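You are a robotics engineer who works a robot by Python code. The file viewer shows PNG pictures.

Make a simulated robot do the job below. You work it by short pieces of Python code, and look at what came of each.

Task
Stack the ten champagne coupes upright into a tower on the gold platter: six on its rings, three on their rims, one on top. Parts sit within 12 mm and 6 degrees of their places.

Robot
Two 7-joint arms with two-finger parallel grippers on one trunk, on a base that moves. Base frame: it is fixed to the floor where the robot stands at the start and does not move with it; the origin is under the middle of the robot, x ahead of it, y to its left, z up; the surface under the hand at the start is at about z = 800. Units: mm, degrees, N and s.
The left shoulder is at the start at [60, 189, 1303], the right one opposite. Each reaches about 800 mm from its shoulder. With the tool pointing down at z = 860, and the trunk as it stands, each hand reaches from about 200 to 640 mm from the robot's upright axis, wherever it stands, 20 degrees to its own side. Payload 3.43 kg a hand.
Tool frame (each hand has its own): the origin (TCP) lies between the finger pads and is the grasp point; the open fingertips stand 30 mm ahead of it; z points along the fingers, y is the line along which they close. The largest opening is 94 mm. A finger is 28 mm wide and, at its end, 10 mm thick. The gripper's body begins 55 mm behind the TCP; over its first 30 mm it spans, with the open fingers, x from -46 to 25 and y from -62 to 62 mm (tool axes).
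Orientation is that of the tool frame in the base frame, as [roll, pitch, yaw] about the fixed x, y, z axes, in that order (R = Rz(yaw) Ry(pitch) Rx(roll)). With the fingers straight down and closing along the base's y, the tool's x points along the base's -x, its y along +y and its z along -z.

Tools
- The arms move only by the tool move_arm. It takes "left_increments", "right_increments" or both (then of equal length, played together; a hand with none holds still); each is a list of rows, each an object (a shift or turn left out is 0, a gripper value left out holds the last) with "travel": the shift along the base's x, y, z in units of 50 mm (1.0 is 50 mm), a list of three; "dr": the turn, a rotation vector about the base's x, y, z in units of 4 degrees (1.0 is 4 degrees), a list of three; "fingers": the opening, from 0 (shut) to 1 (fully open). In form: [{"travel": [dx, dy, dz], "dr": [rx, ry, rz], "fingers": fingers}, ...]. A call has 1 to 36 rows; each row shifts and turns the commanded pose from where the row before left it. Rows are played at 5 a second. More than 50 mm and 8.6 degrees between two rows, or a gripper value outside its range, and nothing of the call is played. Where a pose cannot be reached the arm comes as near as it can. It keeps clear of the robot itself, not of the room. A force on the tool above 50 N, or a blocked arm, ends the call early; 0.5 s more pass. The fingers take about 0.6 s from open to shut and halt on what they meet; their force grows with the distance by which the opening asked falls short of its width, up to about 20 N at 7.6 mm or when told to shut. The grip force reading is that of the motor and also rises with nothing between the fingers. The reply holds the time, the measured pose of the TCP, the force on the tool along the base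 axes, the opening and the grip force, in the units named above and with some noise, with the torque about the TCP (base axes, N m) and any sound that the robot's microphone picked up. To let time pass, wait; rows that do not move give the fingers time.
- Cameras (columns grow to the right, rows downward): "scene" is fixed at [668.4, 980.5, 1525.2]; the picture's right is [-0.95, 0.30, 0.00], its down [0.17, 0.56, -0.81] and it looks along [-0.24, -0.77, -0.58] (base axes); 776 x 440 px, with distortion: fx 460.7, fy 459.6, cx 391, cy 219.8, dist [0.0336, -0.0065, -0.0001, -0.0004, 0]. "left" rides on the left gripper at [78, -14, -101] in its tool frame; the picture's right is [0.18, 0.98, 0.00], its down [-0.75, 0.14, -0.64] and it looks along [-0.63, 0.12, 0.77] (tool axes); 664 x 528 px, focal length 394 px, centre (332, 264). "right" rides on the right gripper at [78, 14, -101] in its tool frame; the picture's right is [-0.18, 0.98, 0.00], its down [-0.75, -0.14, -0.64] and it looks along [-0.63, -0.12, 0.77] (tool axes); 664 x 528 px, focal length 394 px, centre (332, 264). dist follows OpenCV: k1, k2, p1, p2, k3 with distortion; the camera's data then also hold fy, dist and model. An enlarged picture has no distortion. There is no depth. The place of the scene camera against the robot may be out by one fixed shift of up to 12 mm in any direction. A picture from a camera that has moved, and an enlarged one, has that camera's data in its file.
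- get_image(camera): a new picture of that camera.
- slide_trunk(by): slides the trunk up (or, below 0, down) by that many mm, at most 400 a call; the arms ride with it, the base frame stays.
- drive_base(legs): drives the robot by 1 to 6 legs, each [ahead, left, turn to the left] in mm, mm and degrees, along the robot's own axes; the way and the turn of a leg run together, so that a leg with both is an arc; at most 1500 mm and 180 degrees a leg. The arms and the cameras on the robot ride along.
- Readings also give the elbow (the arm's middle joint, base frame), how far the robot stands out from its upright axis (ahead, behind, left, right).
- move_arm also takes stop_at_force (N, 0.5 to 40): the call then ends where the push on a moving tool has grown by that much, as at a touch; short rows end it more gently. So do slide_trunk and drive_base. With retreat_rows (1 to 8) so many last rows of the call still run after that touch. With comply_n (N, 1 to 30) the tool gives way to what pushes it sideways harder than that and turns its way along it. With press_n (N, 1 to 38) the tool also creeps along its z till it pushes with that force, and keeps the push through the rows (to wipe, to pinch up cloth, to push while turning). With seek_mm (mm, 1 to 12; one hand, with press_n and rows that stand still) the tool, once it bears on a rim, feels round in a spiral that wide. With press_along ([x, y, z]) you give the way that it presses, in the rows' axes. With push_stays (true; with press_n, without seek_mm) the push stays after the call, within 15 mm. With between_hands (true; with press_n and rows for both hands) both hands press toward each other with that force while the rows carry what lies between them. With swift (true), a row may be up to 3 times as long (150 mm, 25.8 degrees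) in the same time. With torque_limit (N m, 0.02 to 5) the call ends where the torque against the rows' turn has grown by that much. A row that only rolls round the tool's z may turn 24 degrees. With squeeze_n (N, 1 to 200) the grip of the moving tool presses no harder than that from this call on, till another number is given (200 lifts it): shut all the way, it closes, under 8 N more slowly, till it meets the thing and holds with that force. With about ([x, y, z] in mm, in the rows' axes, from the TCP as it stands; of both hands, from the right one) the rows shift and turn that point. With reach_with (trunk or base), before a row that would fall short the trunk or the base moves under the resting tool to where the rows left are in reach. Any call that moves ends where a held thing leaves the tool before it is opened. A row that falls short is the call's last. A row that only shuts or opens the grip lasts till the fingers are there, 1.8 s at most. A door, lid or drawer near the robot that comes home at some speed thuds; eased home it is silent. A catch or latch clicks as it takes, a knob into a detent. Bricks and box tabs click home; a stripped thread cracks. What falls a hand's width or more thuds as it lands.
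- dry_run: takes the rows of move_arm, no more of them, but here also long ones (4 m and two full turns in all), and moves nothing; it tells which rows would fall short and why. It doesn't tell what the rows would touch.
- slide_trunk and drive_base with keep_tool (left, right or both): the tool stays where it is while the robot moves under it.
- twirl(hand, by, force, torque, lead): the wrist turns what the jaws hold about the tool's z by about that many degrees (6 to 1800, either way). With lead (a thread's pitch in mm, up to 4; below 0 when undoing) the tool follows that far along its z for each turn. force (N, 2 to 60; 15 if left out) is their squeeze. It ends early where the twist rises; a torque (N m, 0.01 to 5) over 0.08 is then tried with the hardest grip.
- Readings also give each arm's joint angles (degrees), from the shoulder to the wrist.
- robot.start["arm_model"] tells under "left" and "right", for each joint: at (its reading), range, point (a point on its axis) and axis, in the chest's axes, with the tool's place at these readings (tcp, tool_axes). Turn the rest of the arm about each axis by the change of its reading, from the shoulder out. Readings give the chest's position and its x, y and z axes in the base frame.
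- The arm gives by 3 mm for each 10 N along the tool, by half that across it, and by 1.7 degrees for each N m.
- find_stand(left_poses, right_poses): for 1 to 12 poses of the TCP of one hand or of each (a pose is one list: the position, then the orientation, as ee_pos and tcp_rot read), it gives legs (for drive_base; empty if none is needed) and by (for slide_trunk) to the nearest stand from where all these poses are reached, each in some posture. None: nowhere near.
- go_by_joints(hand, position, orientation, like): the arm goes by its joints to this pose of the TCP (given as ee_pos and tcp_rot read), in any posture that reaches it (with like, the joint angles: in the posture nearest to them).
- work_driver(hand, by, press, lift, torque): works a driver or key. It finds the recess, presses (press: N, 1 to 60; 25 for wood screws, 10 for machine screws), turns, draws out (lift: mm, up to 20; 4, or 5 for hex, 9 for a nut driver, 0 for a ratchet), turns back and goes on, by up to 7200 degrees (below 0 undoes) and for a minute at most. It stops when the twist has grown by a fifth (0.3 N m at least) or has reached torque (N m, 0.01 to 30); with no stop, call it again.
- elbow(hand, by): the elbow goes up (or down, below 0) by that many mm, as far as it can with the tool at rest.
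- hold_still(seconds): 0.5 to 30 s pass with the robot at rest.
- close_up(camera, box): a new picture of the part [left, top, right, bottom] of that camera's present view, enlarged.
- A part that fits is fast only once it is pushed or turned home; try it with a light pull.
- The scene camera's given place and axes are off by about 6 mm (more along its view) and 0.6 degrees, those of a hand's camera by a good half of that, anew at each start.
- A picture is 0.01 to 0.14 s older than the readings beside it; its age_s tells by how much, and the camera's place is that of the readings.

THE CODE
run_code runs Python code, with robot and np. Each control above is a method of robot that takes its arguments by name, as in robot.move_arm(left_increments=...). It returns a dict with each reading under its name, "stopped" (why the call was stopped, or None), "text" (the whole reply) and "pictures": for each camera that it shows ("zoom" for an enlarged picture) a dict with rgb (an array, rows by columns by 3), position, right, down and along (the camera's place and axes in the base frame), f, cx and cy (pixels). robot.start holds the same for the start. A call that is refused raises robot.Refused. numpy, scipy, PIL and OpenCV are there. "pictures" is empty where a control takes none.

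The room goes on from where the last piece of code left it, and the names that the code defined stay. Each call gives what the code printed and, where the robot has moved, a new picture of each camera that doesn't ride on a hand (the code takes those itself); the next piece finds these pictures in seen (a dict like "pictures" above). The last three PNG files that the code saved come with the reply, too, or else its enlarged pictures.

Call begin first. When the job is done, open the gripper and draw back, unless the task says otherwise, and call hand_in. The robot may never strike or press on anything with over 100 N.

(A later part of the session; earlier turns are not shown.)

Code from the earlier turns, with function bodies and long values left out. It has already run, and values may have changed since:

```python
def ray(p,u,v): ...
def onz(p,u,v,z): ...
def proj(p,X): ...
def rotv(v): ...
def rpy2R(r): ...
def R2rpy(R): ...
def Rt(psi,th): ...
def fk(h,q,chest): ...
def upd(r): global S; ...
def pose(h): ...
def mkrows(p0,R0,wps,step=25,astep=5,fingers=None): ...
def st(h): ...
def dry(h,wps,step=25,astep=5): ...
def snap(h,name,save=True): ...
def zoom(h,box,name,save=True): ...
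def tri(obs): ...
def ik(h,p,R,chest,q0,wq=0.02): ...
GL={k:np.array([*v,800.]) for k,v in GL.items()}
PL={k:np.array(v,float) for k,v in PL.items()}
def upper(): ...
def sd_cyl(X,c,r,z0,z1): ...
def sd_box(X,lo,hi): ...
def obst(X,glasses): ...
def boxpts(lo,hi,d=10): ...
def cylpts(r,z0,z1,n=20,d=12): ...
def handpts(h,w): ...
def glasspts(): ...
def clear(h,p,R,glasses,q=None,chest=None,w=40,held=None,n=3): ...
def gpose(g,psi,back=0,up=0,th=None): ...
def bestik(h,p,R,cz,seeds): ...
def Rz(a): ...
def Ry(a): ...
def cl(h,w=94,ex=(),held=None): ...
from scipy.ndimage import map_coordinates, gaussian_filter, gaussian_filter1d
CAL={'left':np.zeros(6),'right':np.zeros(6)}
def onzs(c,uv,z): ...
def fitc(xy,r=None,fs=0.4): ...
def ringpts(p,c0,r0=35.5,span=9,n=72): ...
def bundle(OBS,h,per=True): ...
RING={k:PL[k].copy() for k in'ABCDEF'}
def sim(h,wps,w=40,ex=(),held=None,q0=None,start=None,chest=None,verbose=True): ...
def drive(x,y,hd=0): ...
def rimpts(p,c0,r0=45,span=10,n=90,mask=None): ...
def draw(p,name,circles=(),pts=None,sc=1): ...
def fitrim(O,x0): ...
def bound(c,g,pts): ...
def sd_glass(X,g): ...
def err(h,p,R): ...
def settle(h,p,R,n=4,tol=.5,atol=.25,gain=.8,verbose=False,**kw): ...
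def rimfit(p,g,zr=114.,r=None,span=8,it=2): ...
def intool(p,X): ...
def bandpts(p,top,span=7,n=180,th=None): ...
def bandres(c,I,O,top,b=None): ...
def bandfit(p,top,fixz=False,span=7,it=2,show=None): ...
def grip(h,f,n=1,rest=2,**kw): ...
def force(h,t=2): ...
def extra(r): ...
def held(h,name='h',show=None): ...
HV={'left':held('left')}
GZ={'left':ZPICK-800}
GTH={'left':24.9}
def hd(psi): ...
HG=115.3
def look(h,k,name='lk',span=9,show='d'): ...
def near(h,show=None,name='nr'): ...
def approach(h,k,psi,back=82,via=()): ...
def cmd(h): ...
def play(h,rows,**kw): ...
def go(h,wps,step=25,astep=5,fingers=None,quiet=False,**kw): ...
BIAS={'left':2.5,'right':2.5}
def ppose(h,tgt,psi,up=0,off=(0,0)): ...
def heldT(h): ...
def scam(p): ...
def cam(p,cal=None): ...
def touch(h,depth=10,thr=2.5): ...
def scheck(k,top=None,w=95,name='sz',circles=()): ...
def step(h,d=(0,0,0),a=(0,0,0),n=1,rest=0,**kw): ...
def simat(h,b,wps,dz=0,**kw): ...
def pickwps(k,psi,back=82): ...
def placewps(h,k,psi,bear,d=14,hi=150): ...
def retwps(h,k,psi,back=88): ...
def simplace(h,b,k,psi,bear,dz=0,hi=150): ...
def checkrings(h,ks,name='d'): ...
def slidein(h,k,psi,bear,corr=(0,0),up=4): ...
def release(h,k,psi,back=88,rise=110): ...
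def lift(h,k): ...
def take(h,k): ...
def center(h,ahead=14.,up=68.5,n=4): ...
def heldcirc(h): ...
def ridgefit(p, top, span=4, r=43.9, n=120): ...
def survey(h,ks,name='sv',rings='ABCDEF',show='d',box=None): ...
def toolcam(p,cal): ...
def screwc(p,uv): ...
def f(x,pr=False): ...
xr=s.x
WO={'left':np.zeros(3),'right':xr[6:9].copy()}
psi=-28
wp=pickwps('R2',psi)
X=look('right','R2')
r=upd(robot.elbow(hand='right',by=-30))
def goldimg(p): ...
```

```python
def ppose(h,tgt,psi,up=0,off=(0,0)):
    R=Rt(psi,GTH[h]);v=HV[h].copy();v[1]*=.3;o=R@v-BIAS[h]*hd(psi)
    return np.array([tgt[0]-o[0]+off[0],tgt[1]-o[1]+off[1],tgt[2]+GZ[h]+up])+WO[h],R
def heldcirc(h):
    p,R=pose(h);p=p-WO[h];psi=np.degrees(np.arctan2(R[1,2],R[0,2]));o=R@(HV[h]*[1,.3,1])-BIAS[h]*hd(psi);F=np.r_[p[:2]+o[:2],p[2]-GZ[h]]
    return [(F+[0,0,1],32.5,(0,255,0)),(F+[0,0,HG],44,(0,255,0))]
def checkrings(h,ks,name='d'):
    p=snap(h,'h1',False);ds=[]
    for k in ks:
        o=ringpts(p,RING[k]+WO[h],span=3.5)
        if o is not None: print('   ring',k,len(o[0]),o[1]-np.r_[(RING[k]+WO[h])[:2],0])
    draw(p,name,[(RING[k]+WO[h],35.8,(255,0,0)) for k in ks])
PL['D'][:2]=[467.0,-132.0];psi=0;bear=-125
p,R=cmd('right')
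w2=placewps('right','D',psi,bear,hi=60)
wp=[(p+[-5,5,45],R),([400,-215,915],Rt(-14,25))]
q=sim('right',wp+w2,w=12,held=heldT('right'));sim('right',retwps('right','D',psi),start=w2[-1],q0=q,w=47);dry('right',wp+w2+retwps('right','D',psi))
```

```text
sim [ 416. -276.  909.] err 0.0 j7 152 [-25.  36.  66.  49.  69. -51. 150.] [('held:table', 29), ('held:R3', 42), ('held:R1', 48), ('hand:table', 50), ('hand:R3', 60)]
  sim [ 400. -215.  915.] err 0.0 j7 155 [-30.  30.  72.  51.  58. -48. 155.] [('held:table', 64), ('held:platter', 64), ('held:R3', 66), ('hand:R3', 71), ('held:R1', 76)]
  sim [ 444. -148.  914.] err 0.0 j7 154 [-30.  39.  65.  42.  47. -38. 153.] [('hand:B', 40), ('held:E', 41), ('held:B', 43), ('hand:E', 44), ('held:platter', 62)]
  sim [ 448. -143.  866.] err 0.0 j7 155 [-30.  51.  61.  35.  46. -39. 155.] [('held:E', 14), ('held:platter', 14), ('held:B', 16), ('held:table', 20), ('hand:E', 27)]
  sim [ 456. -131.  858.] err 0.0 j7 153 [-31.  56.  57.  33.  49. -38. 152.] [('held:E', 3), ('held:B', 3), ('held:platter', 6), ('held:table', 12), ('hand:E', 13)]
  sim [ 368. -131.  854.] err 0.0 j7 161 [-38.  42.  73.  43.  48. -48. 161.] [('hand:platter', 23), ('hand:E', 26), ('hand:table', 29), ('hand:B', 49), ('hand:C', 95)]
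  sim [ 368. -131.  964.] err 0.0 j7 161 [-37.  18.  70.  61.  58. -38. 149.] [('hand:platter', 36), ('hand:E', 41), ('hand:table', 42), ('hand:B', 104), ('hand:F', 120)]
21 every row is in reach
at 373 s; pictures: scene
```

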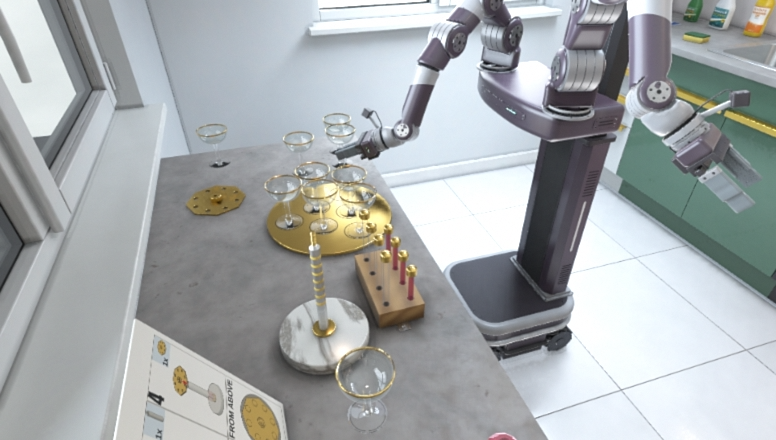

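```python
psi=2.5;w2=placewps('right','D',psi,bear,d=16,hi=60)
dry('right',wp+w2+retwps('right','D',psi))
go('right',wp+w2[:1],step=15,astep=3);go('right',w2[1:2],step=10);cl('right',w=12,held=heldT('right'))
checkrings('right','BCDE');scheck('D',circles=heldcirc('right'));
```

```text
21 every row is in reach
right t=376.3 [ 440.8 -149.6  913.9] psi 2.4 th 25.1 yz -0.0 F [0.4, -0.3, -1.2] w 12.0 10.0 q [-28.2, 37.6, 68.7, 41.4, 41.3, -37.6, 157.2] chest z 1163.3 stop: None
right t=377.7 [ 445.7 -144.6  866.4] psi 2.7 th 25.3 yz 0.1 F [-0.7, -0.1, -0.4] w 12.0 9.5 q [-28.4, 51.5, 64.1, 33.6, 40.0, -38.6, 158.7] chest z 1170.2 stop: None
  arm [('table', 123), ('platter', 144), ('E', 146)] [('held:platter', 14), ('held:E', 16), ('held:B', 18)]
   ring C 39 [-0.12  0.27 35.93]
   ring E 47 [-0.17 -0.12 35.85]
at 378 s; pictures: scene, d.png, sz.png
```

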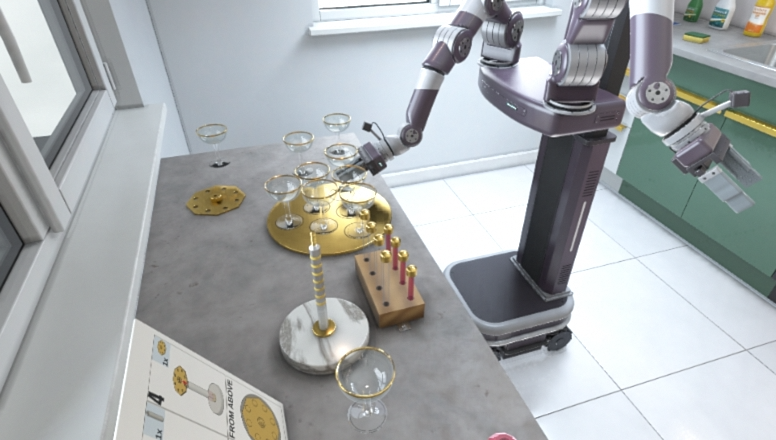

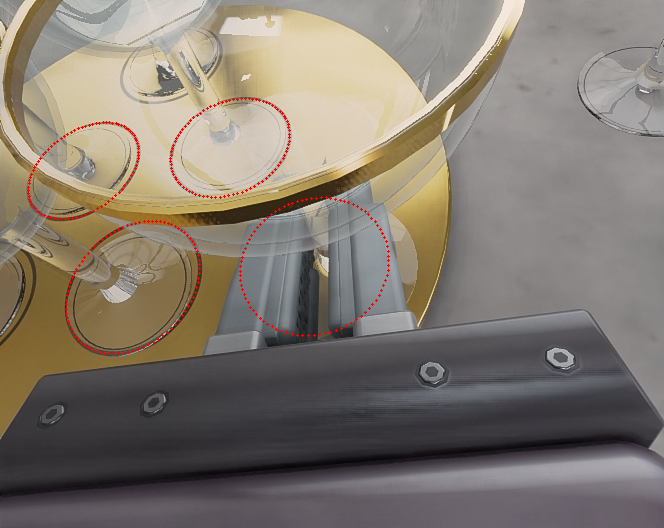

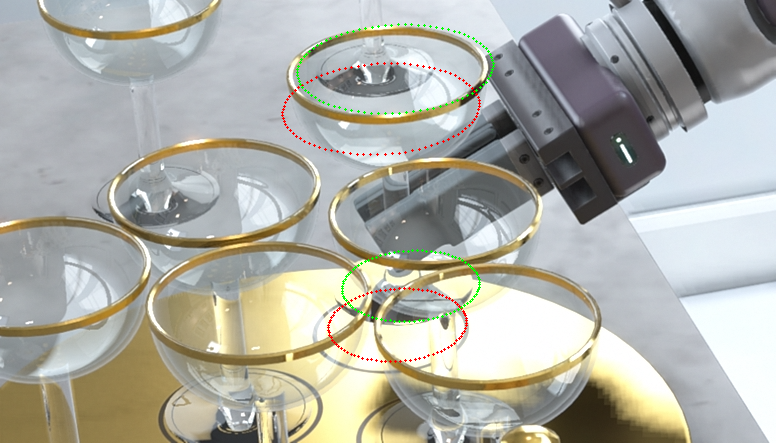

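```python
BIAS['right']=0.
r=slidein('right','D',psi,bear,(0,-.3))
if not r['stopped']:
    touch('right');print(err('right',*ppose('right',PL['D'],psi)))
checkrings('right','BCDE');scheck('D',circles=[(GL['B']+[0,0,HG],44,(0,0,255)),(GL['E']+[0,0,HG],44,(0,0,255))]);
```

```text
right t=379.7 [ 453.8 -132.7  857.3] psi 2.8 th 25.3 yz 0.0 F [-0.5, -0.3, -0.3] w 12.0 10.0 q [-29.4, 56.5, 59.8, 31.3, 42.6, -37.7, 156.4] chest z 1170.2 stop: None
  err [-0.41  0.54  0.82] [ 0.05 -0.1  -0.31]
   >> stopped in row 17 (right hand): the force on the tool changed by as much as was asked; the commanded pose now lies on the row's line, as far along as the tool got
  touch [ 0.11 -0.06 -1.37] -> [-0.24 -0.03  0.54] [ 454.  -131.4  854.1]
(array([-0.61, -0.46,  0.02]), array([ 0.04,  0.  , -0.31]))
   ring B 48 [ 0.94  2.02 36.16]
   ring C 40 [ 0.31  3.01 36.18]
   ring E 36 [-0.57  2.36 36.19]
at 387 s; pictures: scene, d.png, sz.png
```

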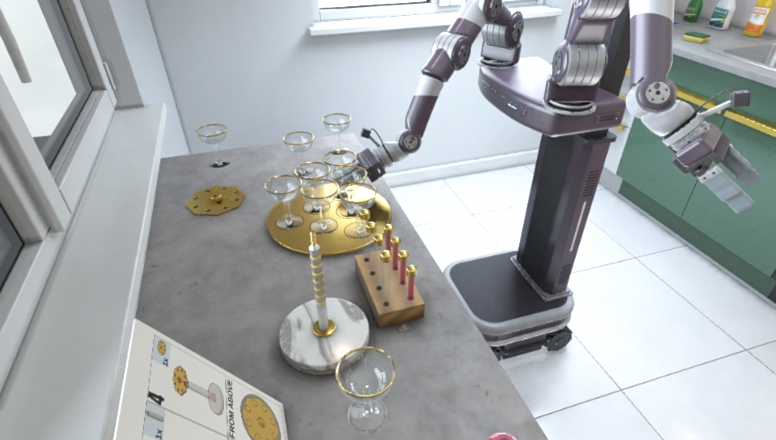

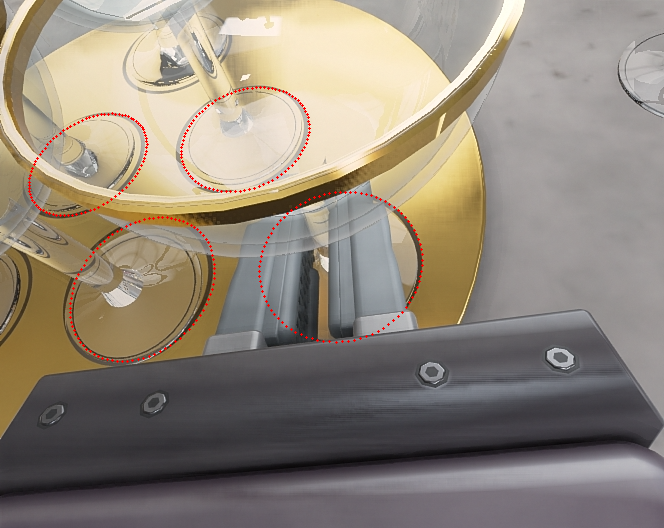

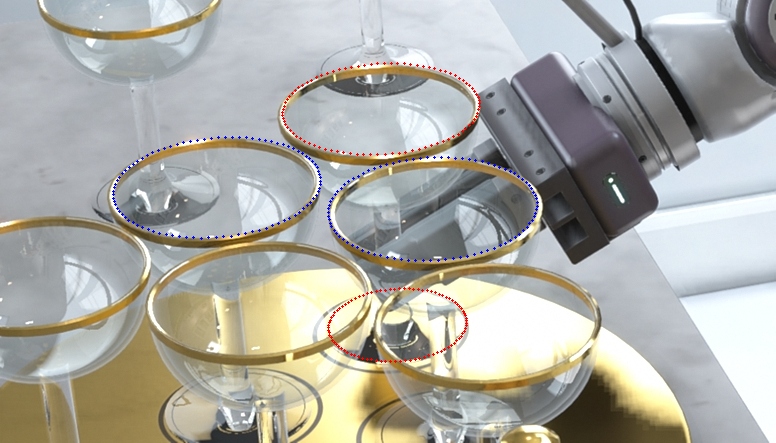

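```python
def survey(h,ks,name='sv',rings='ABCDEF',show='d',box=None):
    p=snap(h,name,False) if box is None else zoom(h,box,name,False);ds=[];w=WO[h]
    for k in rings:
        o=ringpts(p,RING[k]+w,span=3.5)
        if o is not None and len(o[0])>30 and abs(o[1][2]-35.9)<.5: ds.append(o[1][:2]-RING[k][:2])
    d=np.median(ds,0) if ds else w[:2];print('  ring offset',d,len(ds));cs=[];out={}
    for k in ks:
        o=ridgefit(p,GL[k]+[d[0],d[1],HG+w[2]]);out[k]=o[0][:2]-d
        print('  ',k,o[0][:2]-d,'vs plan',o[0][:2]-d-PL[k][:2],round(o[1]));cs.append((o[0]-[0,0,1.5],43.9,(255,0,0)))
    draw(p,show,cs);return out
if release('right','D',psi):
    go('right',[([455,-50,1090],Rt(-5,40))],fingers=1,step=18,astep=3);o1=survey('right','ABCDEF')
```

```text
right t=387.6 [ 453.6 -131.1  854. ] psi 2.7 th 25.2 yz 0.1 F [-0.3, 0.4, 0.4] w 21.0 0.0 q [-29.4, 57.7, 59.4, 30.7, 42.5, -37.9, 156.5] chest z 1170.2 stop: None
right t=388.6 [ 453.5 -133.9  854.5] psi 2.7 th 25.3 yz 0.2 F [-0.3, 0.3, 0.7] w 47.2 0.1 q [-29.3, 57.6, 59.4, 30.7, 42.4, -37.8, 156.5] chest z 1170.2 stop: None
9 every row is in reach
right t=392.5 [ 365.6 -136.4  853.2] psi 2.6 th 25.3 yz 0.2 F [-0.4, -0.1, 0.0] w 47.2 0.1 q [-35.9, 42.4, 76.1, 40.8, 42.4, -48.3, 164.6] chest z 1169.9 stop: None
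right t=394.4 [ 364.6 -135.2  963.6] psi 2.4 th 29.9 yz -0.1 F [-0.3, 0.1, 0.1] w 47.2 0.0 q [-35.5, 15.9, 75.5, 59.3, 51.3, -38.0, 154.1] chest z 1169.8 stop: None
right t=396.9 [ 454.8  -50.7 1088.9] psi -5.3 th 39.9 yz 0.0 F [-0.4, -0.1, -0.6] w 94.0 0.2 q [-37.7, 43.1, 19.7, 57.1, 117.8, -36.7, 88.2] chest z 1170.1 stop: None
  ring offset [2.42 2.94] 5
   A [630.02 -34.64] vs plan [-0.38  0.56] 42
   B [551.29 -82.35] vs plan [2.49 1.6 ] 40
   C [549.59  12.89] vs plan [2.13 1.87] 41
   D [ 468.07 -132.2 ] vs plan [ 1.07 -0.2 ] 32
   E [465.17 -35.58] vs plan [-0.13  1.62] 35
   F [464.81  56.97] vs plan [ 0.41 -1.63] 23
at 397 s; pictures: scene, d.png
```

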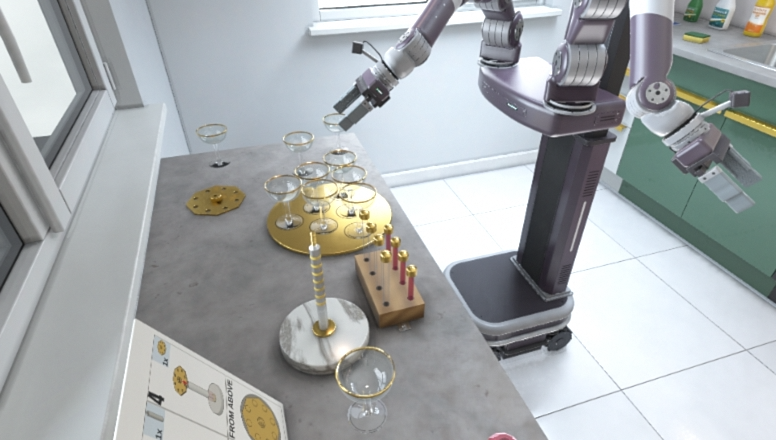

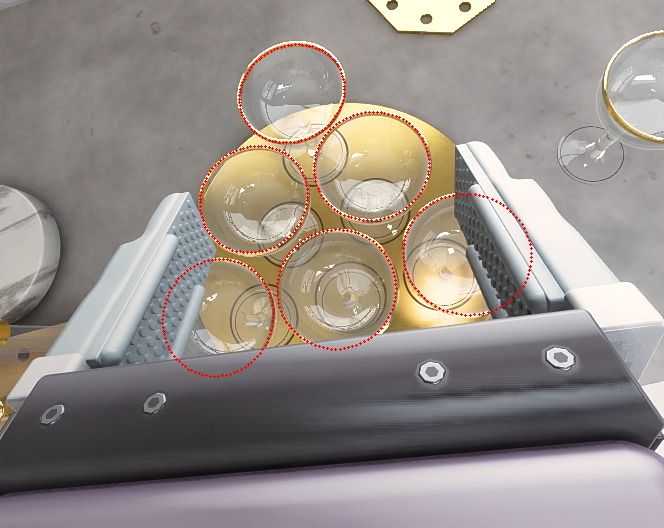

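```python
for k,v in dict(A=(629.9,-35),B=(549.6,-82.5),C=(547.8,12.8),D=(467.5,-132),E=(465,-36.4),F=(465.3,57.8)).items(): GL[k][:2]=v;PL[k]=GL[k].copy()
upper();print({k:PL[k] for k in'GHIJ'})
go('right',[([400,-240,1060],Rt(-15,33))],step=20,astep=3)
drive(-85,-180);st('right');psi=-17
wp=pickwps('R3',psi);sim('right',wp,w=47);dry('right',wp)
go('right',wp[:1],step=18,astep=3);cl('right');X=look('right','R3')
```

```text
{'G': array([575.77, -34.9 , 922.5 ]), 'H': array([494.03, -83.63, 922.5 ]), 'I': array([492.7,  11.4, 922.5]), 'J': array([ 520.83,  -35.71, 1037.5 ])}
right t=399.4 [ 399.6 -241.2 1060.4] psi -14.9 th 32.8 yz -0.0 F [-0.6, -0.6, 0.5] w 94.0 0.0 q [-24.7, 7.9, 57.7, 75.8, 72.9, -34.6, 135.1] chest z 1170.8 stop: None
base [-86.2, -178.1, 0.4] None
right t=400.9 [ 484.9 -249.  1059.1] psi -14.9 th 32.9 yz 0.1 F [0.2, 0.4, 0.8] w 94.0 0.1 q [-24.8, 8.2, 57.5, 75.8, 73.2, -34.6, 134.8] chest z 1169.7 stop: None
  sim [ 451. -275.  986.] err 0.0 j7 151 [-25.   9.  71.  73.  61. -39. 151.] [('hand:R3', 68), ('hand:D', 71), ('hand:R1', 77), ('hand:B', 133), ('hand:E', 137)]
  sim [ 463. -278.  904.] err 0.0 j7 164 [-25.  29.  76.  56.  50. -52. 164.] [('hand:R3', 25), ('hand:D', 35), ('hand:R1', 52), ('hand:table', 79), ('hand:platter', 83)]
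  sim [ 468. -280.  844.] err 0.0 j7 166 [-24.  44.  73.  46.  48. -53. 166.] [('hand:table', 19), ('hand:R3', 24), ('hand:platter', 31), ('hand:D', 34), ('hand:R1', 44)]
  sim [ 546. -304.  844.] err 0.0 j7 165 [-17.  56.  61.  36.  46. -44. 159.] [('hand:R3', 7), ('hand:table', 19), ('hand:platter', 25), ('hand:D', 34), ('hand:R1', 38)]
15 every row is in reach
right t=402.3 [ 449.4 -277.   986.3] psi -17.1 th 32.7 yz -0.1 F [0.0, 0.3, -0.2] w 94.0 0.0 q [-24.0, 8.0, 71.5, 73.2, 60.8, -39.8, 151.9] chest z 1171.0 stop: None
  arm [('D', 191), ('R1', 217), ('E', 232)] [('hand:R1', 58), ('hand:D', 60), ('hand:R3', 75)]
  look R3 free (array([ 557.07, -306.95,  913.61]), 294, 363) fixz (array([ 557.72, -307.15,  912.8 ]), 284, 360) was [ 557.39 -307.2   797.5 ]
at 402 s; pictures: scene, d.png
```

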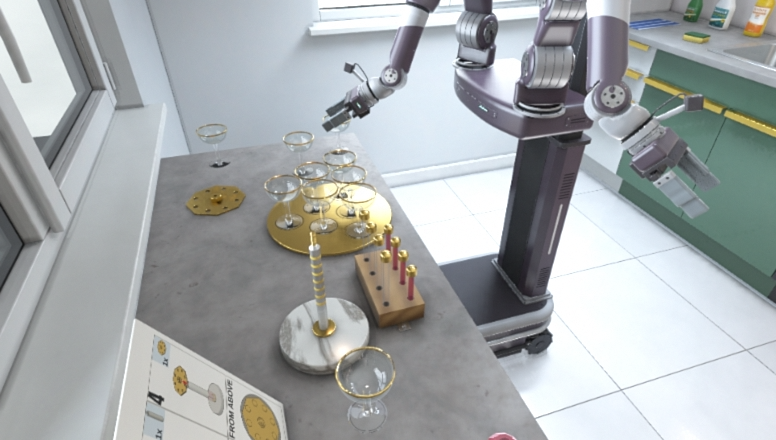

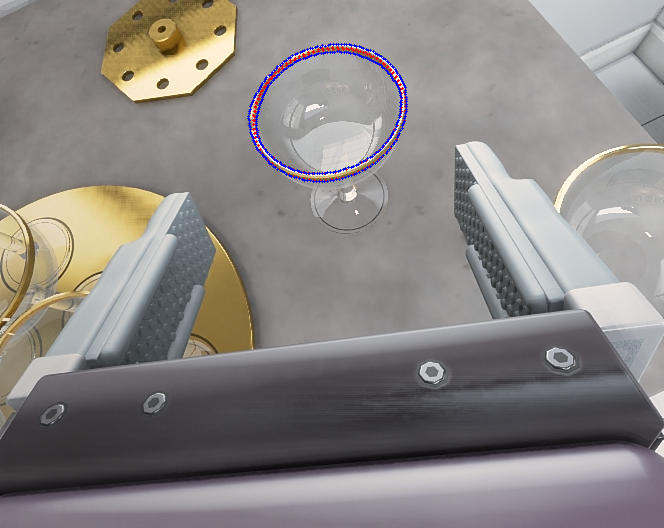

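```python
GL['R3'][:2]=[557.3,-307]
grip('right',.5)
approach('right','R3',psi)
center('right',ahead=13);
```

```text
right t=405.1 [ 450.7 -275.6  984.9] psi -17.1 th 32.9 yz 0.1 F [0.3, -0.1, 0.9] w 46.6 0.0 q [-23.9, 8.3, 71.1, 73.2, 61.2, -39.6, 151.4] chest z 1171.0 stop: None
right t=407.9 [ 477.9 -283.   844.4] psi -17.3 th 25.3 yz 0.2 F [-0.1, -0.5, 0.5] w 46.6 0.0 q [-22.5, 44.5, 73.2, 44.3, 48.1, -51.7, 165.1] chest z 1171.0 stop: None
  arm [('table', 89), ('D', 101), ('R1', 130)] [('hand:table', 19), ('hand:platter', 29), ('hand:D', 35)]
right t=411.0 [ 546.2 -304.9  842.8] psi -17.0 th 24.8 yz -0.2 F [-0.3, 0.3, 0.9] w 46.6 0.1 q [-16.1, 55.6, 62.0, 35.6, 46.1, -44.4, 159.4] chest z 1169.7 stop: None
  arm [('D', 62), ('R1', 82), ('table', 82)] [('hand:R3', 7), ('hand:table', 17), ('hand:platter', 26)]
  near: rim ahead 12.6 left 1.0 up 70.9 (124, 158) abs [ 558.51 -307.62  913.7 ]
  near: rim ahead 12.5 left 1.0 up 71.0 (126, 156) abs [ 558.47 -307.61  913.76]
  near: rim ahead 12.4 left 0.9 up 68.3 (133, 157) abs [ 557.99 -307.12  913.14]
at 412 s; pictures: scene, d.png
```

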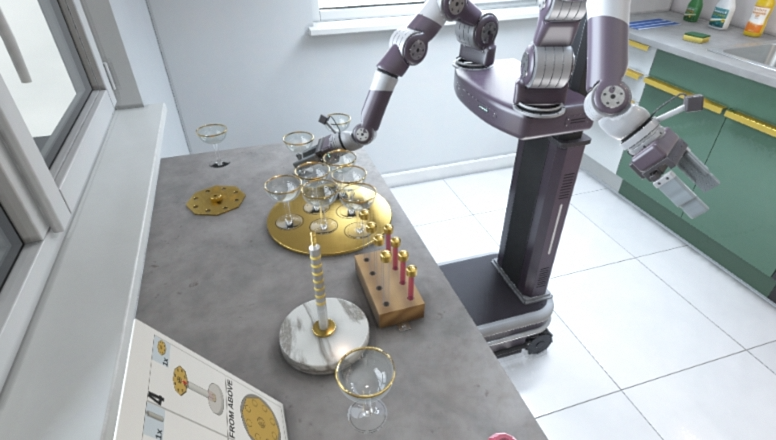

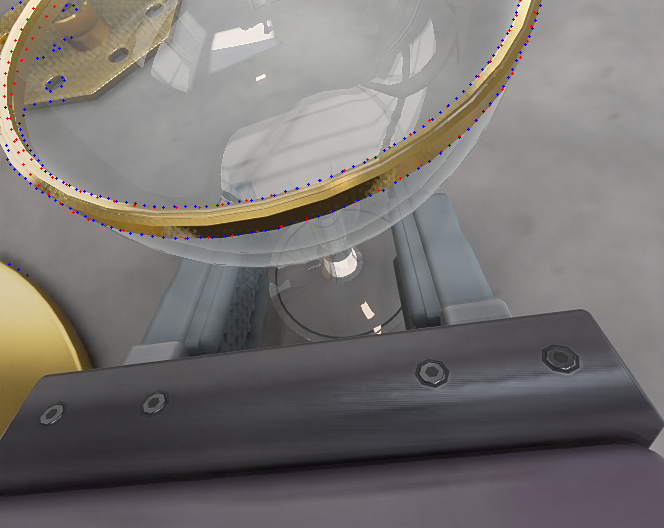

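```python
take('right','R3')
p,R=cmd('right');psi=-5
wp=[(p+[0,0,60],R),(np.r_[p[:2],1030],R),ppose('right',PL['G'],psi,up=60),ppose('right',PL['G'],psi,up=14)]
w3=[ppose('right',PL['G'],psi,up=1)]
q=sim('right',wp+w3,w=12,held=heldT('right'));sim('right',retwps('right','G',psi),start=w3[-1],q0=q,w=47);dry('right',wp+w3+retwps('right','G',psi))
```

```text
right t=413.4 [ 546.2 -302.8  845. ] psi -16.9 th 24.9 yz 0.0 F [-0.6, 0.8, 0.6] w 23.7 0.0 q [-16.2, 55.4, 61.9, 35.8, 46.4, -44.3, 158.9] chest z 1169.7 stop: None
right t=415.2 [ 546.3 -302.5  845.4] psi -17.0 th 25.0 yz -0.1 F [0.5, -0.2, 0.6] w 11.5 7.8 q [-16.2, 55.2, 61.9, 35.9, 46.5, -44.2, 158.9] chest z 1169.7 stop: None
right t=415.9 [ 546.  -302.3  845.4] psi -17.0 th 25.0 yz -0.1 F [0.4, 0.2, -0.1] w 11.5 10.1 q [-16.3, 55.2, 62.0, 36.0, 46.6, -44.2, 158.9] chest z 1169.7 stop: None
  near: rim ahead 11.7 left 1.3 up 69.5 (134, 155) abs [ 557.63 -304.45  914.93]
  GZ 44.972506830817565 47.89999999999998
weight [ 0.07  0.03 -1.26]
  rim in tool [ 66.79  -2.54 -17.19] (125, 185) rim abs [ 559.05 -304.52  931.67]
  sim [ 546. -303.  925.] err 0.0 j7 157 [-17.  38.  65.  46.  49. -42. 155.] [('held:table', 30), ('hand:R1', 38), ('hand:D', 39), ('hand:table', 51), ('hand:platter', 55)]
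  sim [ 546. -303. 1030.] err 0.0 j7 154 [-17.  20.  63.  59.  57. -37. 145.] [('hand:R1', 40), ('hand:D', 40), ('wrist:D', 90), ('held:table', 91), ('arm:D', 100)]
  sim [ 565.  -33. 1030.] err 0.0 j7 144 [-41.  56.  28.  40.  90. -40. 114.] [('held:B', 60), ('held:A', 60), ('held:C', 60), ('held:D', 66), ('held:E', 69)]
  sim [565. -33. 984.] err 0.0 j7 118 [-41.  63.  29.  36.  87. -41. 118.] [('held:A', 14), ('held:B', 14), ('held:C', 14), ('hand:A', 35), ('hand:B', 35)]
  sim [565. -33. 971.] err 0.0 j7 119 [-41.  65.  28.  34.  86. -41. 119.] [('held:A', 1), ('held:B', 1), ('held:C', 1), ('hand:A', 22), ('hand:B', 22)]
  sim [477. -25. 970.] err 0.0 j7 134 [-48.  47.  45.  46.  80. -47. 134.] [('hand:C', 21), ('hand:E', 21), ('hand:B', 22), ('hand:F', 26), ('hand:A', 28)]
  sim [ 477.  -25. 1080.] err 0.0 j7 132 [-48.  34.  38.  56.  96. -44. 115.] [('hand:E', 35), ('hand:C', 35), ('hand:B', 37), ('hand:F', 38), ('hand:D', 45)]
31 every row is in reach
at 419 s; pictures: scene, d.png
```

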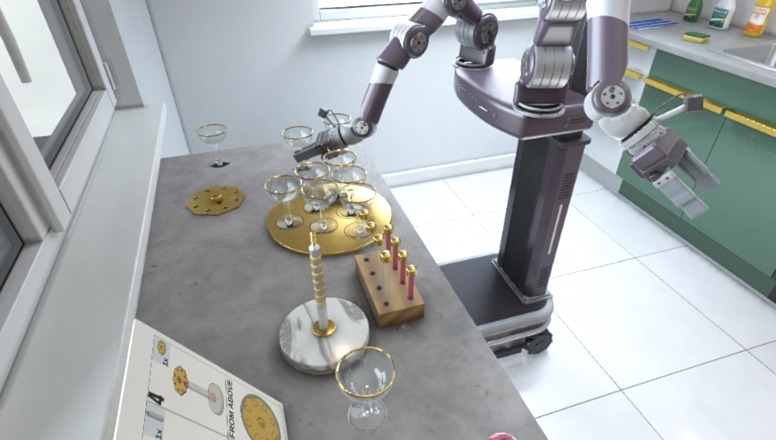

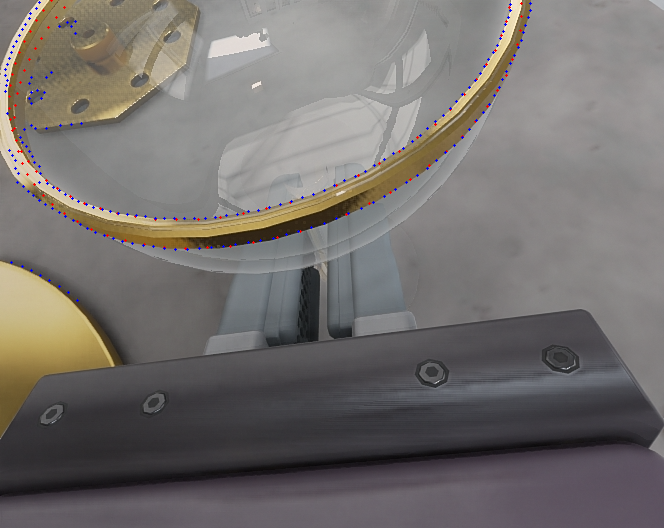

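```python
def checkrims(h,ks,name='d',tgt=None):
    p=snap(h,'h1',False);cs=[]
    for k in ks:
        top=GL[k]+WO[h]+[0,0,HG];o=ridgefit(p,top,span=4);print('   rim',k,o[0][:2]-top[:2],round(o[1]));cs.append((top-[0,0,1.5],43.9,(255,0,0)))
    if tgt: cs.append((PL[tgt]+WO[h],32.5,(0,0,255)))
    draw(p,name,cs)
go('right',wp[:3],step=18,astep=3);go('right',wp[3:],step=8);cl('right',w=12,held=heldT('right'))
checkrims('right','ABC');scheck('G',circles=heldcirc('right'));
```

```text
right t=424.6 [ 566.6  -33.1 1031.6] psi -4.8 th 25.1 yz 0.1 F [0.5, -0.5, -1.2] w 11.5 9.1 q [-40.2, 54.4, 29.8, 40.2, 89.3, -40.4, 114.4] chest z 1170.5 stop: None
right t=426.2 [566.3 -32.7 983.5] psi -4.8 th 25.1 yz 0.1 F [-1.0, -0.3, -1.4] w 11.5 9.9 q [-40.2, 61.7, 30.0, 35.4, 86.1, -40.6, 118.6] chest z 1170.4 stop: None
  arm [('E', 106), ('F', 115), ('D', 131)] [('held:A', 14), ('held:C', 14), ('held:B', 14)]
   rim A [3.5  1.09] 28
   rim B [2.43 0.92] 22
   rim C [-0.86  1.76] 22
at 426 s; pictures: scene, d.png, sz.png
```

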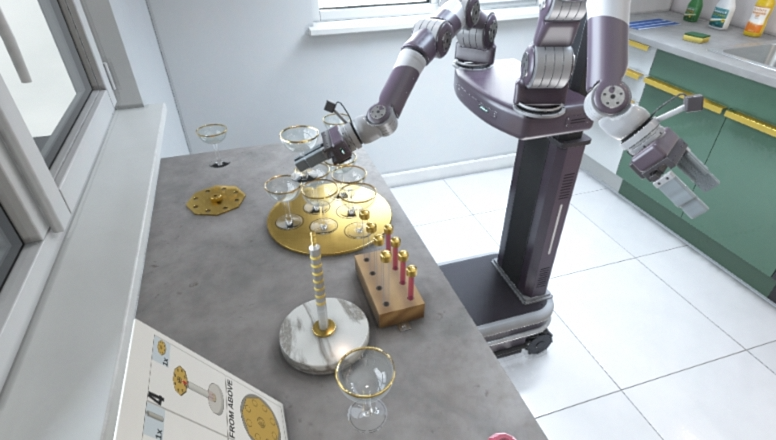

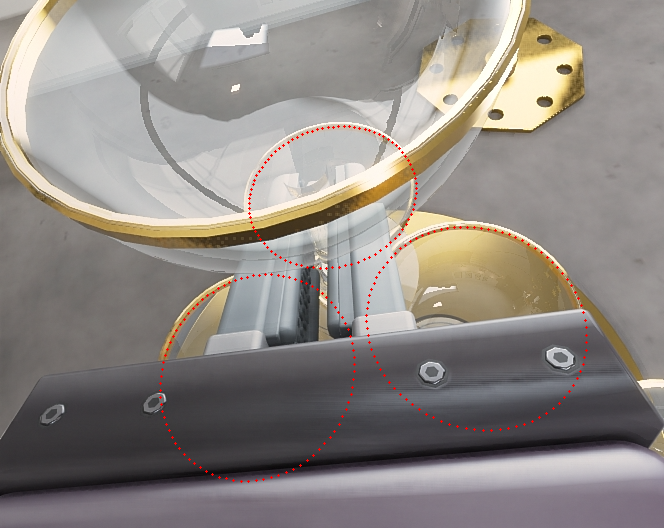

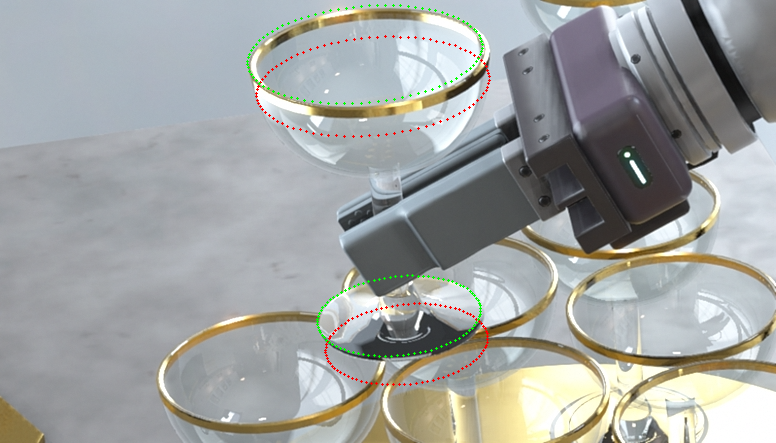

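```python
c=np.array([1.3,0,0])
go('right',[ppose('right',PL['G']+c,psi,up=5)],step=2,stop_at_force=2.5)
touch('right',depth=10,thr=2.0);print(err('right',*ppose('right',PL['G'],psi)))
checkrims('right','ABC');scheck('G',circles=[(GL[k]+[0,0,HG-1.5],44,(0,0,255)) for k in'ABC']);
```

```text
right t=427.5 [565.5 -32.5 973.8] psi -5.0 th 25.1 yz 0.1 F [0.3, -0.5, -1.1] w 11.5 9.9 q [-40.2, 63.0, 29.9, 34.6, 85.7, -40.6, 119.1] chest z 1170.4 stop: None
   >> stopped in row 13 (right hand): the force on the tool changed by as much as was asked; the commanded pose now lies on the row's line, as far along as the tool got
  touch [-0.04  0.31 -1.36] -> [ 0.37 -0.57  0.97] [565.9 -31.8 971.2]
(array([-1.04, -1.34, -1.46]), array([-0. , -0. , -0.2]))
   rim A [3.43 1.89] 30
   rim B [2.32 2.14] 24
   rim C [0.29 1.62] 22
at 434 s; pictures: scene, d.png, sz.png
```

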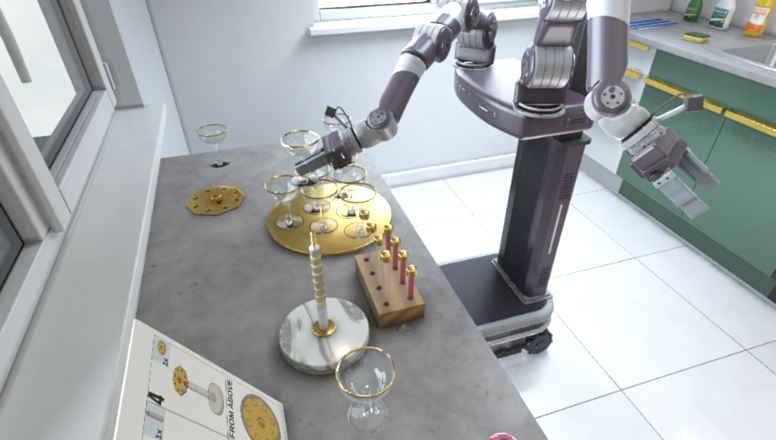

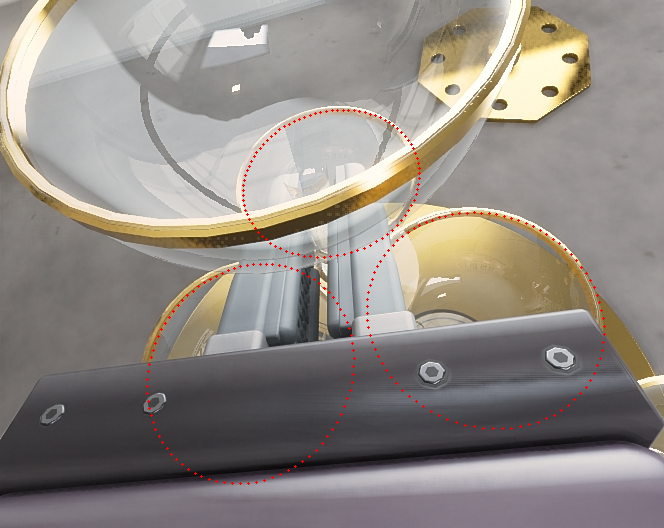

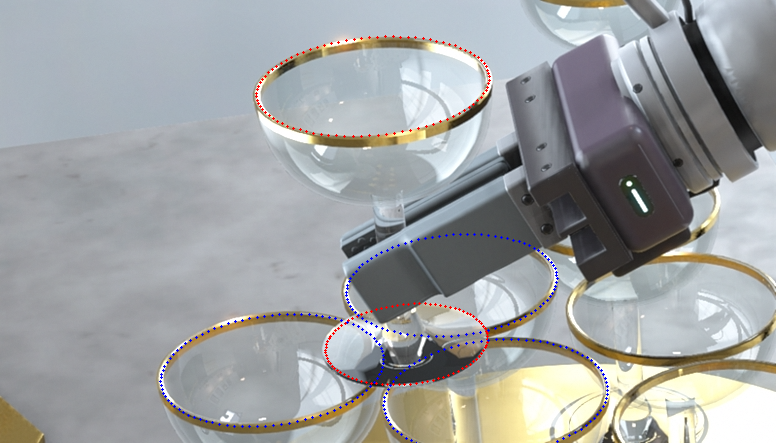

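```python
ok=release('right','G',psi,back=92,rise=0)
scheck('G',circles=[(GL[k]+[0,0,HG-1.5],44,(0,0,255)) for k in'ABCDEF']);snap('right','rr');print(ok)
```

```text
right t=434.6 [566.2 -32.2 971.3] psi -4.7 th 24.8 yz -0.4 F [0.1, 0.2, -0.1] w 20.7 0.0 q [-40.2, 63.6, 30.1, 33.9, 85.1, -40.5, 120.1] chest z 1170.5 stop: None
right t=435.6 [565.3 -32.  970.6] psi -4.6 th 25.0 yz -0.3 F [1.0, -0.1, 0.6] w 47.3 0.1 q [-40.2, 63.4, 30.3, 34.0, 85.0, -40.5, 120.2] chest z 1170.5 stop: None
10 every row is in reach
right t=439.7 [474.9 -23.8 972.2] psi -4.6 th 25.0 yz -0.3 F [-0.1, 0.0, -0.1] w 47.3 0.1 q [-48.2, 45.4, 47.7, 45.4, 80.3, -47.7, 134.4] chest z 1170.7 stop: None
True
at 440 s; pictures: scene, sz.png, rr.png
```

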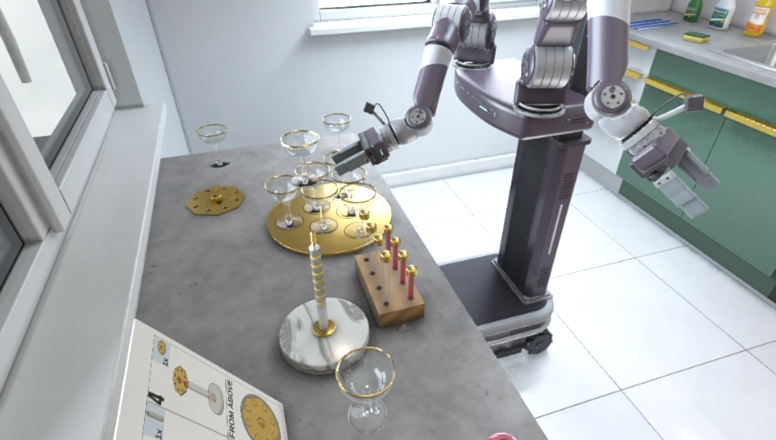

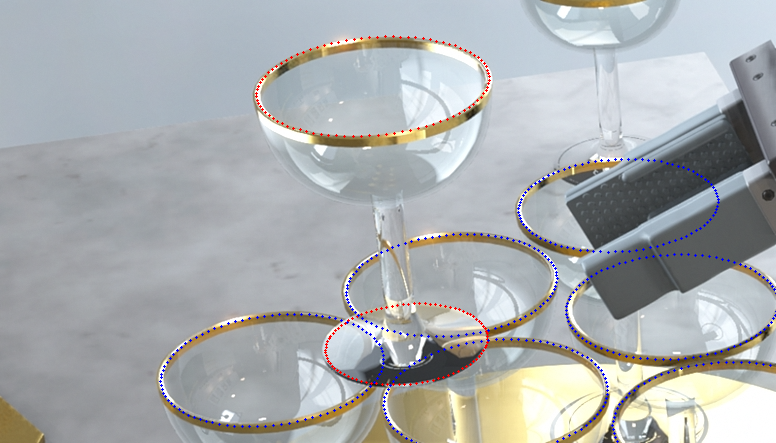

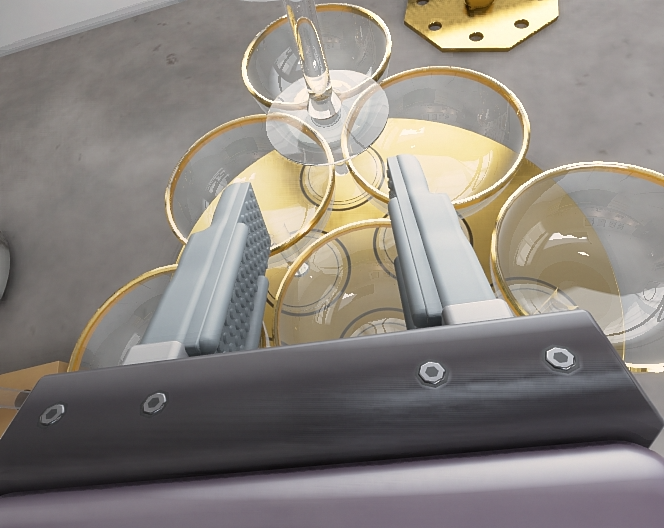

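```python
p,R=cmd('right')
wp=[(p+[-15,0,40],Rt(psi,28)),([430,-120,1070],Rt(-12,33)),([450,-430,1060],Rt(-42,33))]
sim('right',wp,w=47);dry('right',wp)
go('right',wp,step=20,astep=3)
drive(125,-70);st('right');psi=-42
wp=pickwps('R4',psi);sim('right',wp,w=47);dry('right',wp)
```

```text
sim [ 459.  -24. 1012.] err 0.0 j7 132 [-49.  38.  47.  52.  87. -46. 128.] [('hand:E', 36), ('hand:F', 38), ('hand:C', 38), ('hand:B', 42), ('hand:G', 42)]
  sim [ 430. -120. 1070.] err 0.0 j7 129 [-44.  14.  52.  72.  92. -44. 127.] [('hand:G', 42), ('hand:E', 69), ('hand:D', 70), ('hand:F', 71), ('hand:C', 74)]
  sim [ 450. -430. 1060.] err 0.0 j7 136 [ -8.   3.  61.  80.  81. -41. 136.] [('hand:G', 85), ('hand:D', 116), ('hand:R1', 119), ('hand:E', 120), ('hand:B', 129)]
20 every row is in reach
right t=445.3 [ 446.2 -431.2 1060.2] psi -42.1 th 32.6 yz -0.1 F [0.2, 0.2, -0.9] w 47.3 0.0 q [-7.9, 0.6, 62.5, 80.9, 80.0, -41.3, 136.7] chest z 1170.4 stop: None
base [124.8, -71.4, 0.5] None
right t=447.5 [ 657.9 -320.3 1060.7] psi -42.2 th 32.7 yz -0.1 F [-0.5, 0.5, -0.5] w 47.3 0.0 q [-8.0, 0.7, 62.4, 80.8, 80.1, -41.3, 136.6] chest z 1171.7 stop: None
  sim [ 720. -371.  986.] err 0.0 j7 139 [ -0.  24.  61.  60.  71. -37. 139.] [('hand:R4', 68), ('wrist:G', 121), ('hand:G', 131), ('arm:G', 131), ('hand:oct', 147)]
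  sim [ 729. -379.  904.] err 0.0 j7 153 [ -0.  42.  65.  44.  58. -46. 153.] [('hand:R4', 25), ('hand:oct', 67), ('hand:table', 79), ('wrist:D', 87), ('wrist:B', 90)]
  sim [ 732. -382.  844.] err 0.0 j7 155 [  0.  57.  60.  36.  56. -47. 155.] [('hand:table', 19), ('hand:R4', 24), ('hand:oct', 28), ('wrist:table', 73), ('wrist:D', 76)]
  sim [ 793. -437.  844.] err 0.0 j7 154 [  7.  73.  42.  27.  59. -38. 144.] [('hand:R4', 7), ('hand:table', 19), ('hand:oct', 27), ('wrist:table', 73), ('arm:table', 83)]
16 every row is in reach
at 447 s; pictures: scene
```

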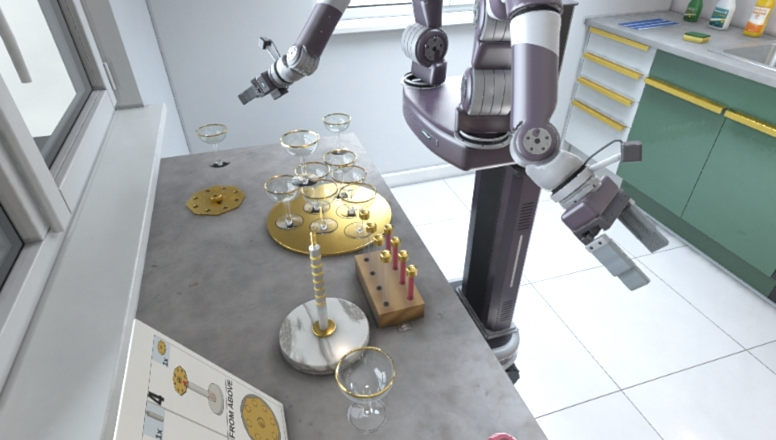

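```python
psi=-39;wp=pickwps('R4',psi)
go('right',wp[:1],step=18,astep=3);cl('right');X=look('right','R4')
```

```text
right t=449.3 [ 717.1 -376.9  986. ] psi -39.3 th 32.8 yz 0.2 F [-0.5, -0.5, 0.7] w 47.3 0.0 q [2.1, 19.7, 64.7, 61.2, 64.8, -34.7, 142.5] chest z 1169.5 stop: None
  arm [('G', 148), ('D', 171), ('B', 177)] [('hand:R4', 73), ('wrist:G', 139), ('hand:oct', 141)]
  look R4 free (array([ 803.59, -439.48,  914.45]), 294, 360) fixz (array([ 804.58, -440.24,  912.8 ]), 198, 360) was [ 802.  -445.   797.5]
at 449 s; pictures: scene, d.png
```

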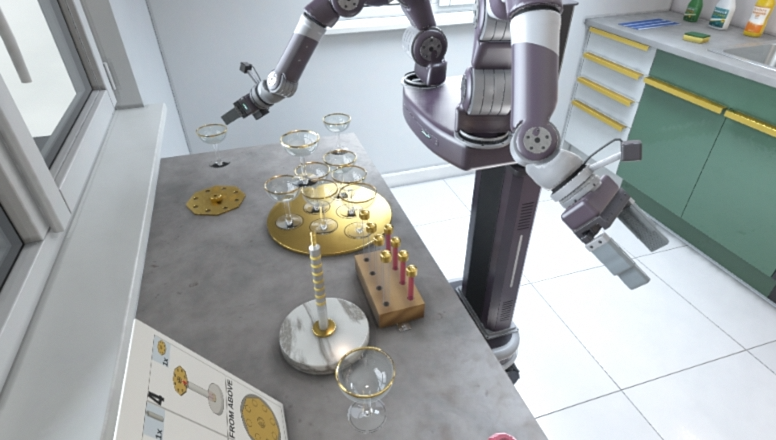

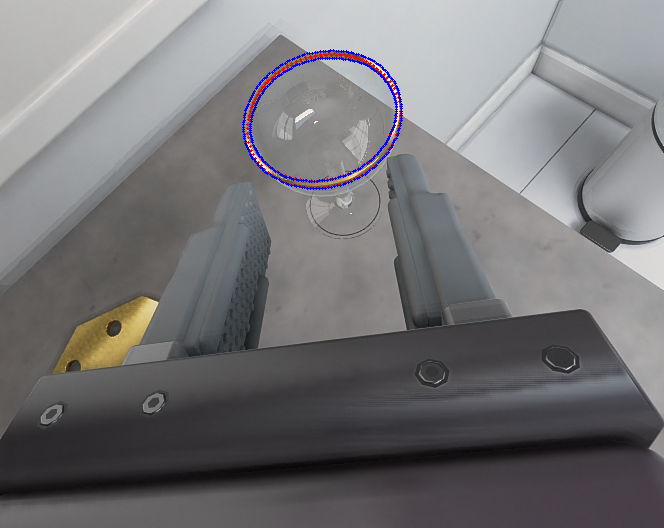

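```python
GL['R4'][:2]=[803.8,-439.7]
approach('right','R4',psi)
center('right',ahead=13,up=69);
```

```text
right t=452.2 [ 741.3 -388.1  844.6] psi -39.2 th 25.0 yz 0.0 F [-0.2, 0.4, -0.2] w 47.3 0.1 q [2.6, 55.1, 63.2, 34.2, 50.8, -44.8, 156.8] chest z 1169.5 stop: None
  arm [('table', 84), ('D', 86), ('platter', 97)] [('hand:table', 19), ('hand:oct', 29), ('hand:R4', 34)]
right t=455.5 [ 794.4 -431.9  844.4] psi -39.2 th 25.0 yz 0.0 F [0.1, -0.4, 0.4] w 47.3 0.1 q [7.7, 69.0, 47.0, 26.7, 53.4, -36.6, 147.7] chest z 1169.5 stop: None
  arm [('table', 84), ('oct', 100), ('R4', 107)] [('hand:R4', 7), ('hand:table', 19), ('hand:oct', 36)]
  near: rim ahead 11.4 left -1.1 up 68.1 (165, 180) abs [ 802.57 -439.94  912.45]
  near: rim ahead 11.4 left -1.1 up 68.1 (168, 180) abs [ 802.58 -439.94  912.45]
at 456 s; pictures: scene, d.png
```

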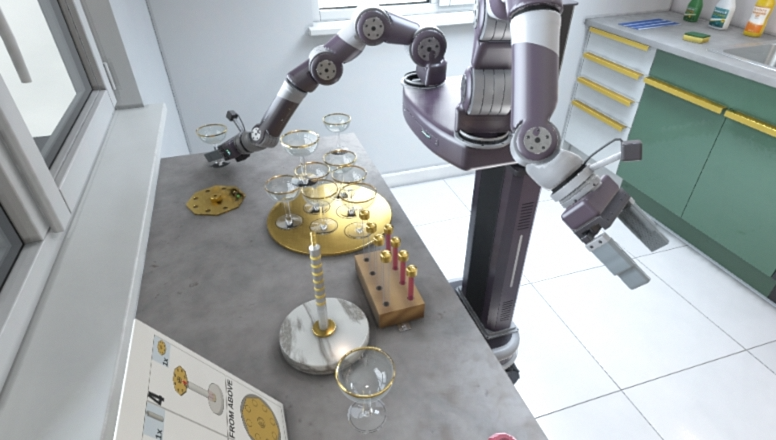

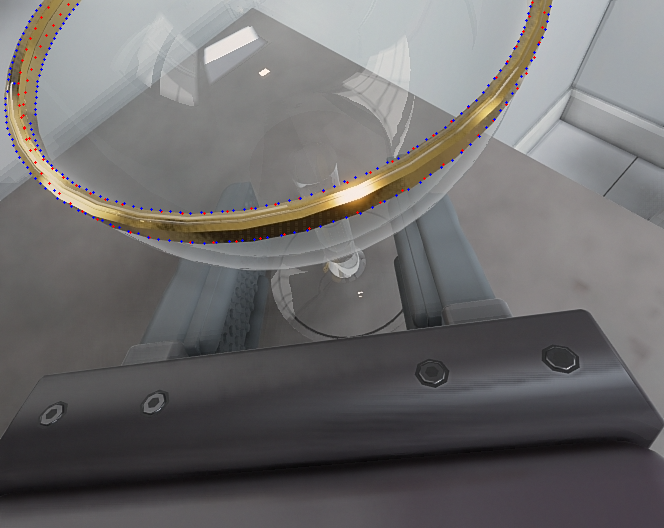

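```python
def center(h,ahead=13.,up=69,n=4):
    l0=1.2 if h=='right' else -.4
    for i in range(n+1):
        v,psi=near(h);v=v-[ahead,l0,up]
        assert abs(v[1])<12 and abs(v[0])<9 and abs(v[2])<6
        if (abs(v[1])<1.3 and abs(v[0])<2.2 and abs(v[2])<1.8) or i==n: break
        step(h,Rz(psi)@(v*[.6,.6,.5]),n=2,rest=1)
center('right');take('right','R4')
p,R=cmd('right')
wp=[(p+[-5,5,60],R),([740,-380,1060],Rt(-35,25)),([700,-280,1060],Rt(-15,25))]
sim('right',wp,w=12,held=heldT('right'));dry('right',wp)
go('right',wp,step=18,astep=3);cl('right',w=12,held=heldT('right'))
simplace('right',(-150,-120),'I',0,150,hi=60)
```

```text
near: rim ahead 11.4 left -1.1 up 68.1 (168, 180) abs [ 802.58 -439.93  912.45]
  near: rim ahead 13.2 left 0.4 up 69.0 (150, 159) abs [ 804.38 -440.59  912.6 ]
right t=457.6 [ 793.9 -433.1  844.1] psi -38.7 th 25.5 yz -0.1 F [0.6, -0.6, 0.2] w 22.9 0.1 q [8.1, 68.2, 48.1, 26.8, 52.2, -36.2, 148.6] chest z 1169.5 stop: None
right t=459.2 [ 793.4 -433.   844. ] psi -38.4 th 25.0 yz -0.0 F [1.2, -0.4, 0.0] w 11.2 8.1 q [8.0, 68.2, 48.3, 26.7, 52.0, -36.6, 148.7] chest z 1169.4 stop: None
right t=460.3 [ 793.5 -432.8  844.1] psi -38.6 th 25.2 yz 0.1 F [0.1, -0.1, 0.3] w 11.2 9.4 q [8.0, 68.2, 48.2, 26.8, 52.1, -36.6, 148.5] chest z 1169.5 stop: None
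  near: rim ahead 11.5 left 1.1 up 68.5 (151, 161) abs [ 803.16 -439.08  912.65]
  GZ 45.95302320882763 46.60000000000002
weight [ 0.01 -0.08 -1.55]
  rim in tool [ 67.25  -1.36 -17.12] (153, 161) rim abs [ 803.68 -440.5   932.21]
  sim [ 788. -428.  924.] err 0.0 j7 147 [  7.  50.  54.  37.  56. -36. 145.] [('held:table', 30), ('hand:table', 50), ('hand:oct', 55), ('held:sill', 82), ('hand:sill', 100)]
  sim [ 740. -380. 1060.] err 0.0 j7 146 [  2.  14.  63.  62.  59. -35. 141.] [('held:table', 90), ('held:sill', 90), ('hand:oct', 100), ('hand:sill', 108), ('hand:table', 111)]
  sim [ 700. -280. 1060.] err 0.0 j7 157 [ -4.  -5.  79.  70.  35. -31. 157.] [('hand:G', 123), ('wrist:G', 135), ('held:sill', 138), ('arm:G', 145), ('hand:sill', 156)]
15 every row is in reach
right t=467.9 [ 698.8 -279.7 1059.5] psi -14.6 th 25.2 yz -0.0 F [0.3, -1.0, -1.2] w 11.2 10.0 q [-3.7, -7.4, 80.7, 69.1, 35.2, -30.8, 157.2] chest z 1170.3 stop: None
  arm [('G', 146), ('D', 187), ('B', 201)] [('hand:G', 123), ('wrist:G', 136), ('hand:B', 157)]
at (-150, -120) psi 0
  sim [ 463.   23. 1030.] err 0.0 j7 156 [-42.  42.  43.  45.  79. -38. 125.] [('held:G', 37), ('hand:G', 39), ('held:E', 60), ('held:C', 60), ('held:F', 60)]
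  sim [469.  19. 982.] err 0.0 j7 129 [-41.  50.  44.  40.  75. -38. 129.] [('held:C', 12), ('held:E', 12), ('held:F', 12), ('held:G', 19), ('hand:E', 33)]
  sim [481.  12. 974.] err 0.0 j7 129 [-39.  52.  43.  38.  74. -37. 129.] [('held:C', 4), ('held:E', 4), ('held:F', 4), ('held:G', 5), ('hand:F', 25)]
  sim [393.  12. 970.] err 0.0 j7 142 [-47.  36.  59.  49.  70. -44. 142.] [('hand:E', 22), ('hand:F', 22), ('hand:C', 31), ('hand:B', 46), ('hand:G', 50)]
  sim [ 393.   12. 1080.] err 0.0 j7 140 [-46.  22.  49.  62.  87. -38. 122.] [('hand:F', 35), ('hand:E', 35), ('hand:D', 82), ('hand:C', 97), ('hand:G', 105)]
at 468 s; pictures: scene, d.png
```

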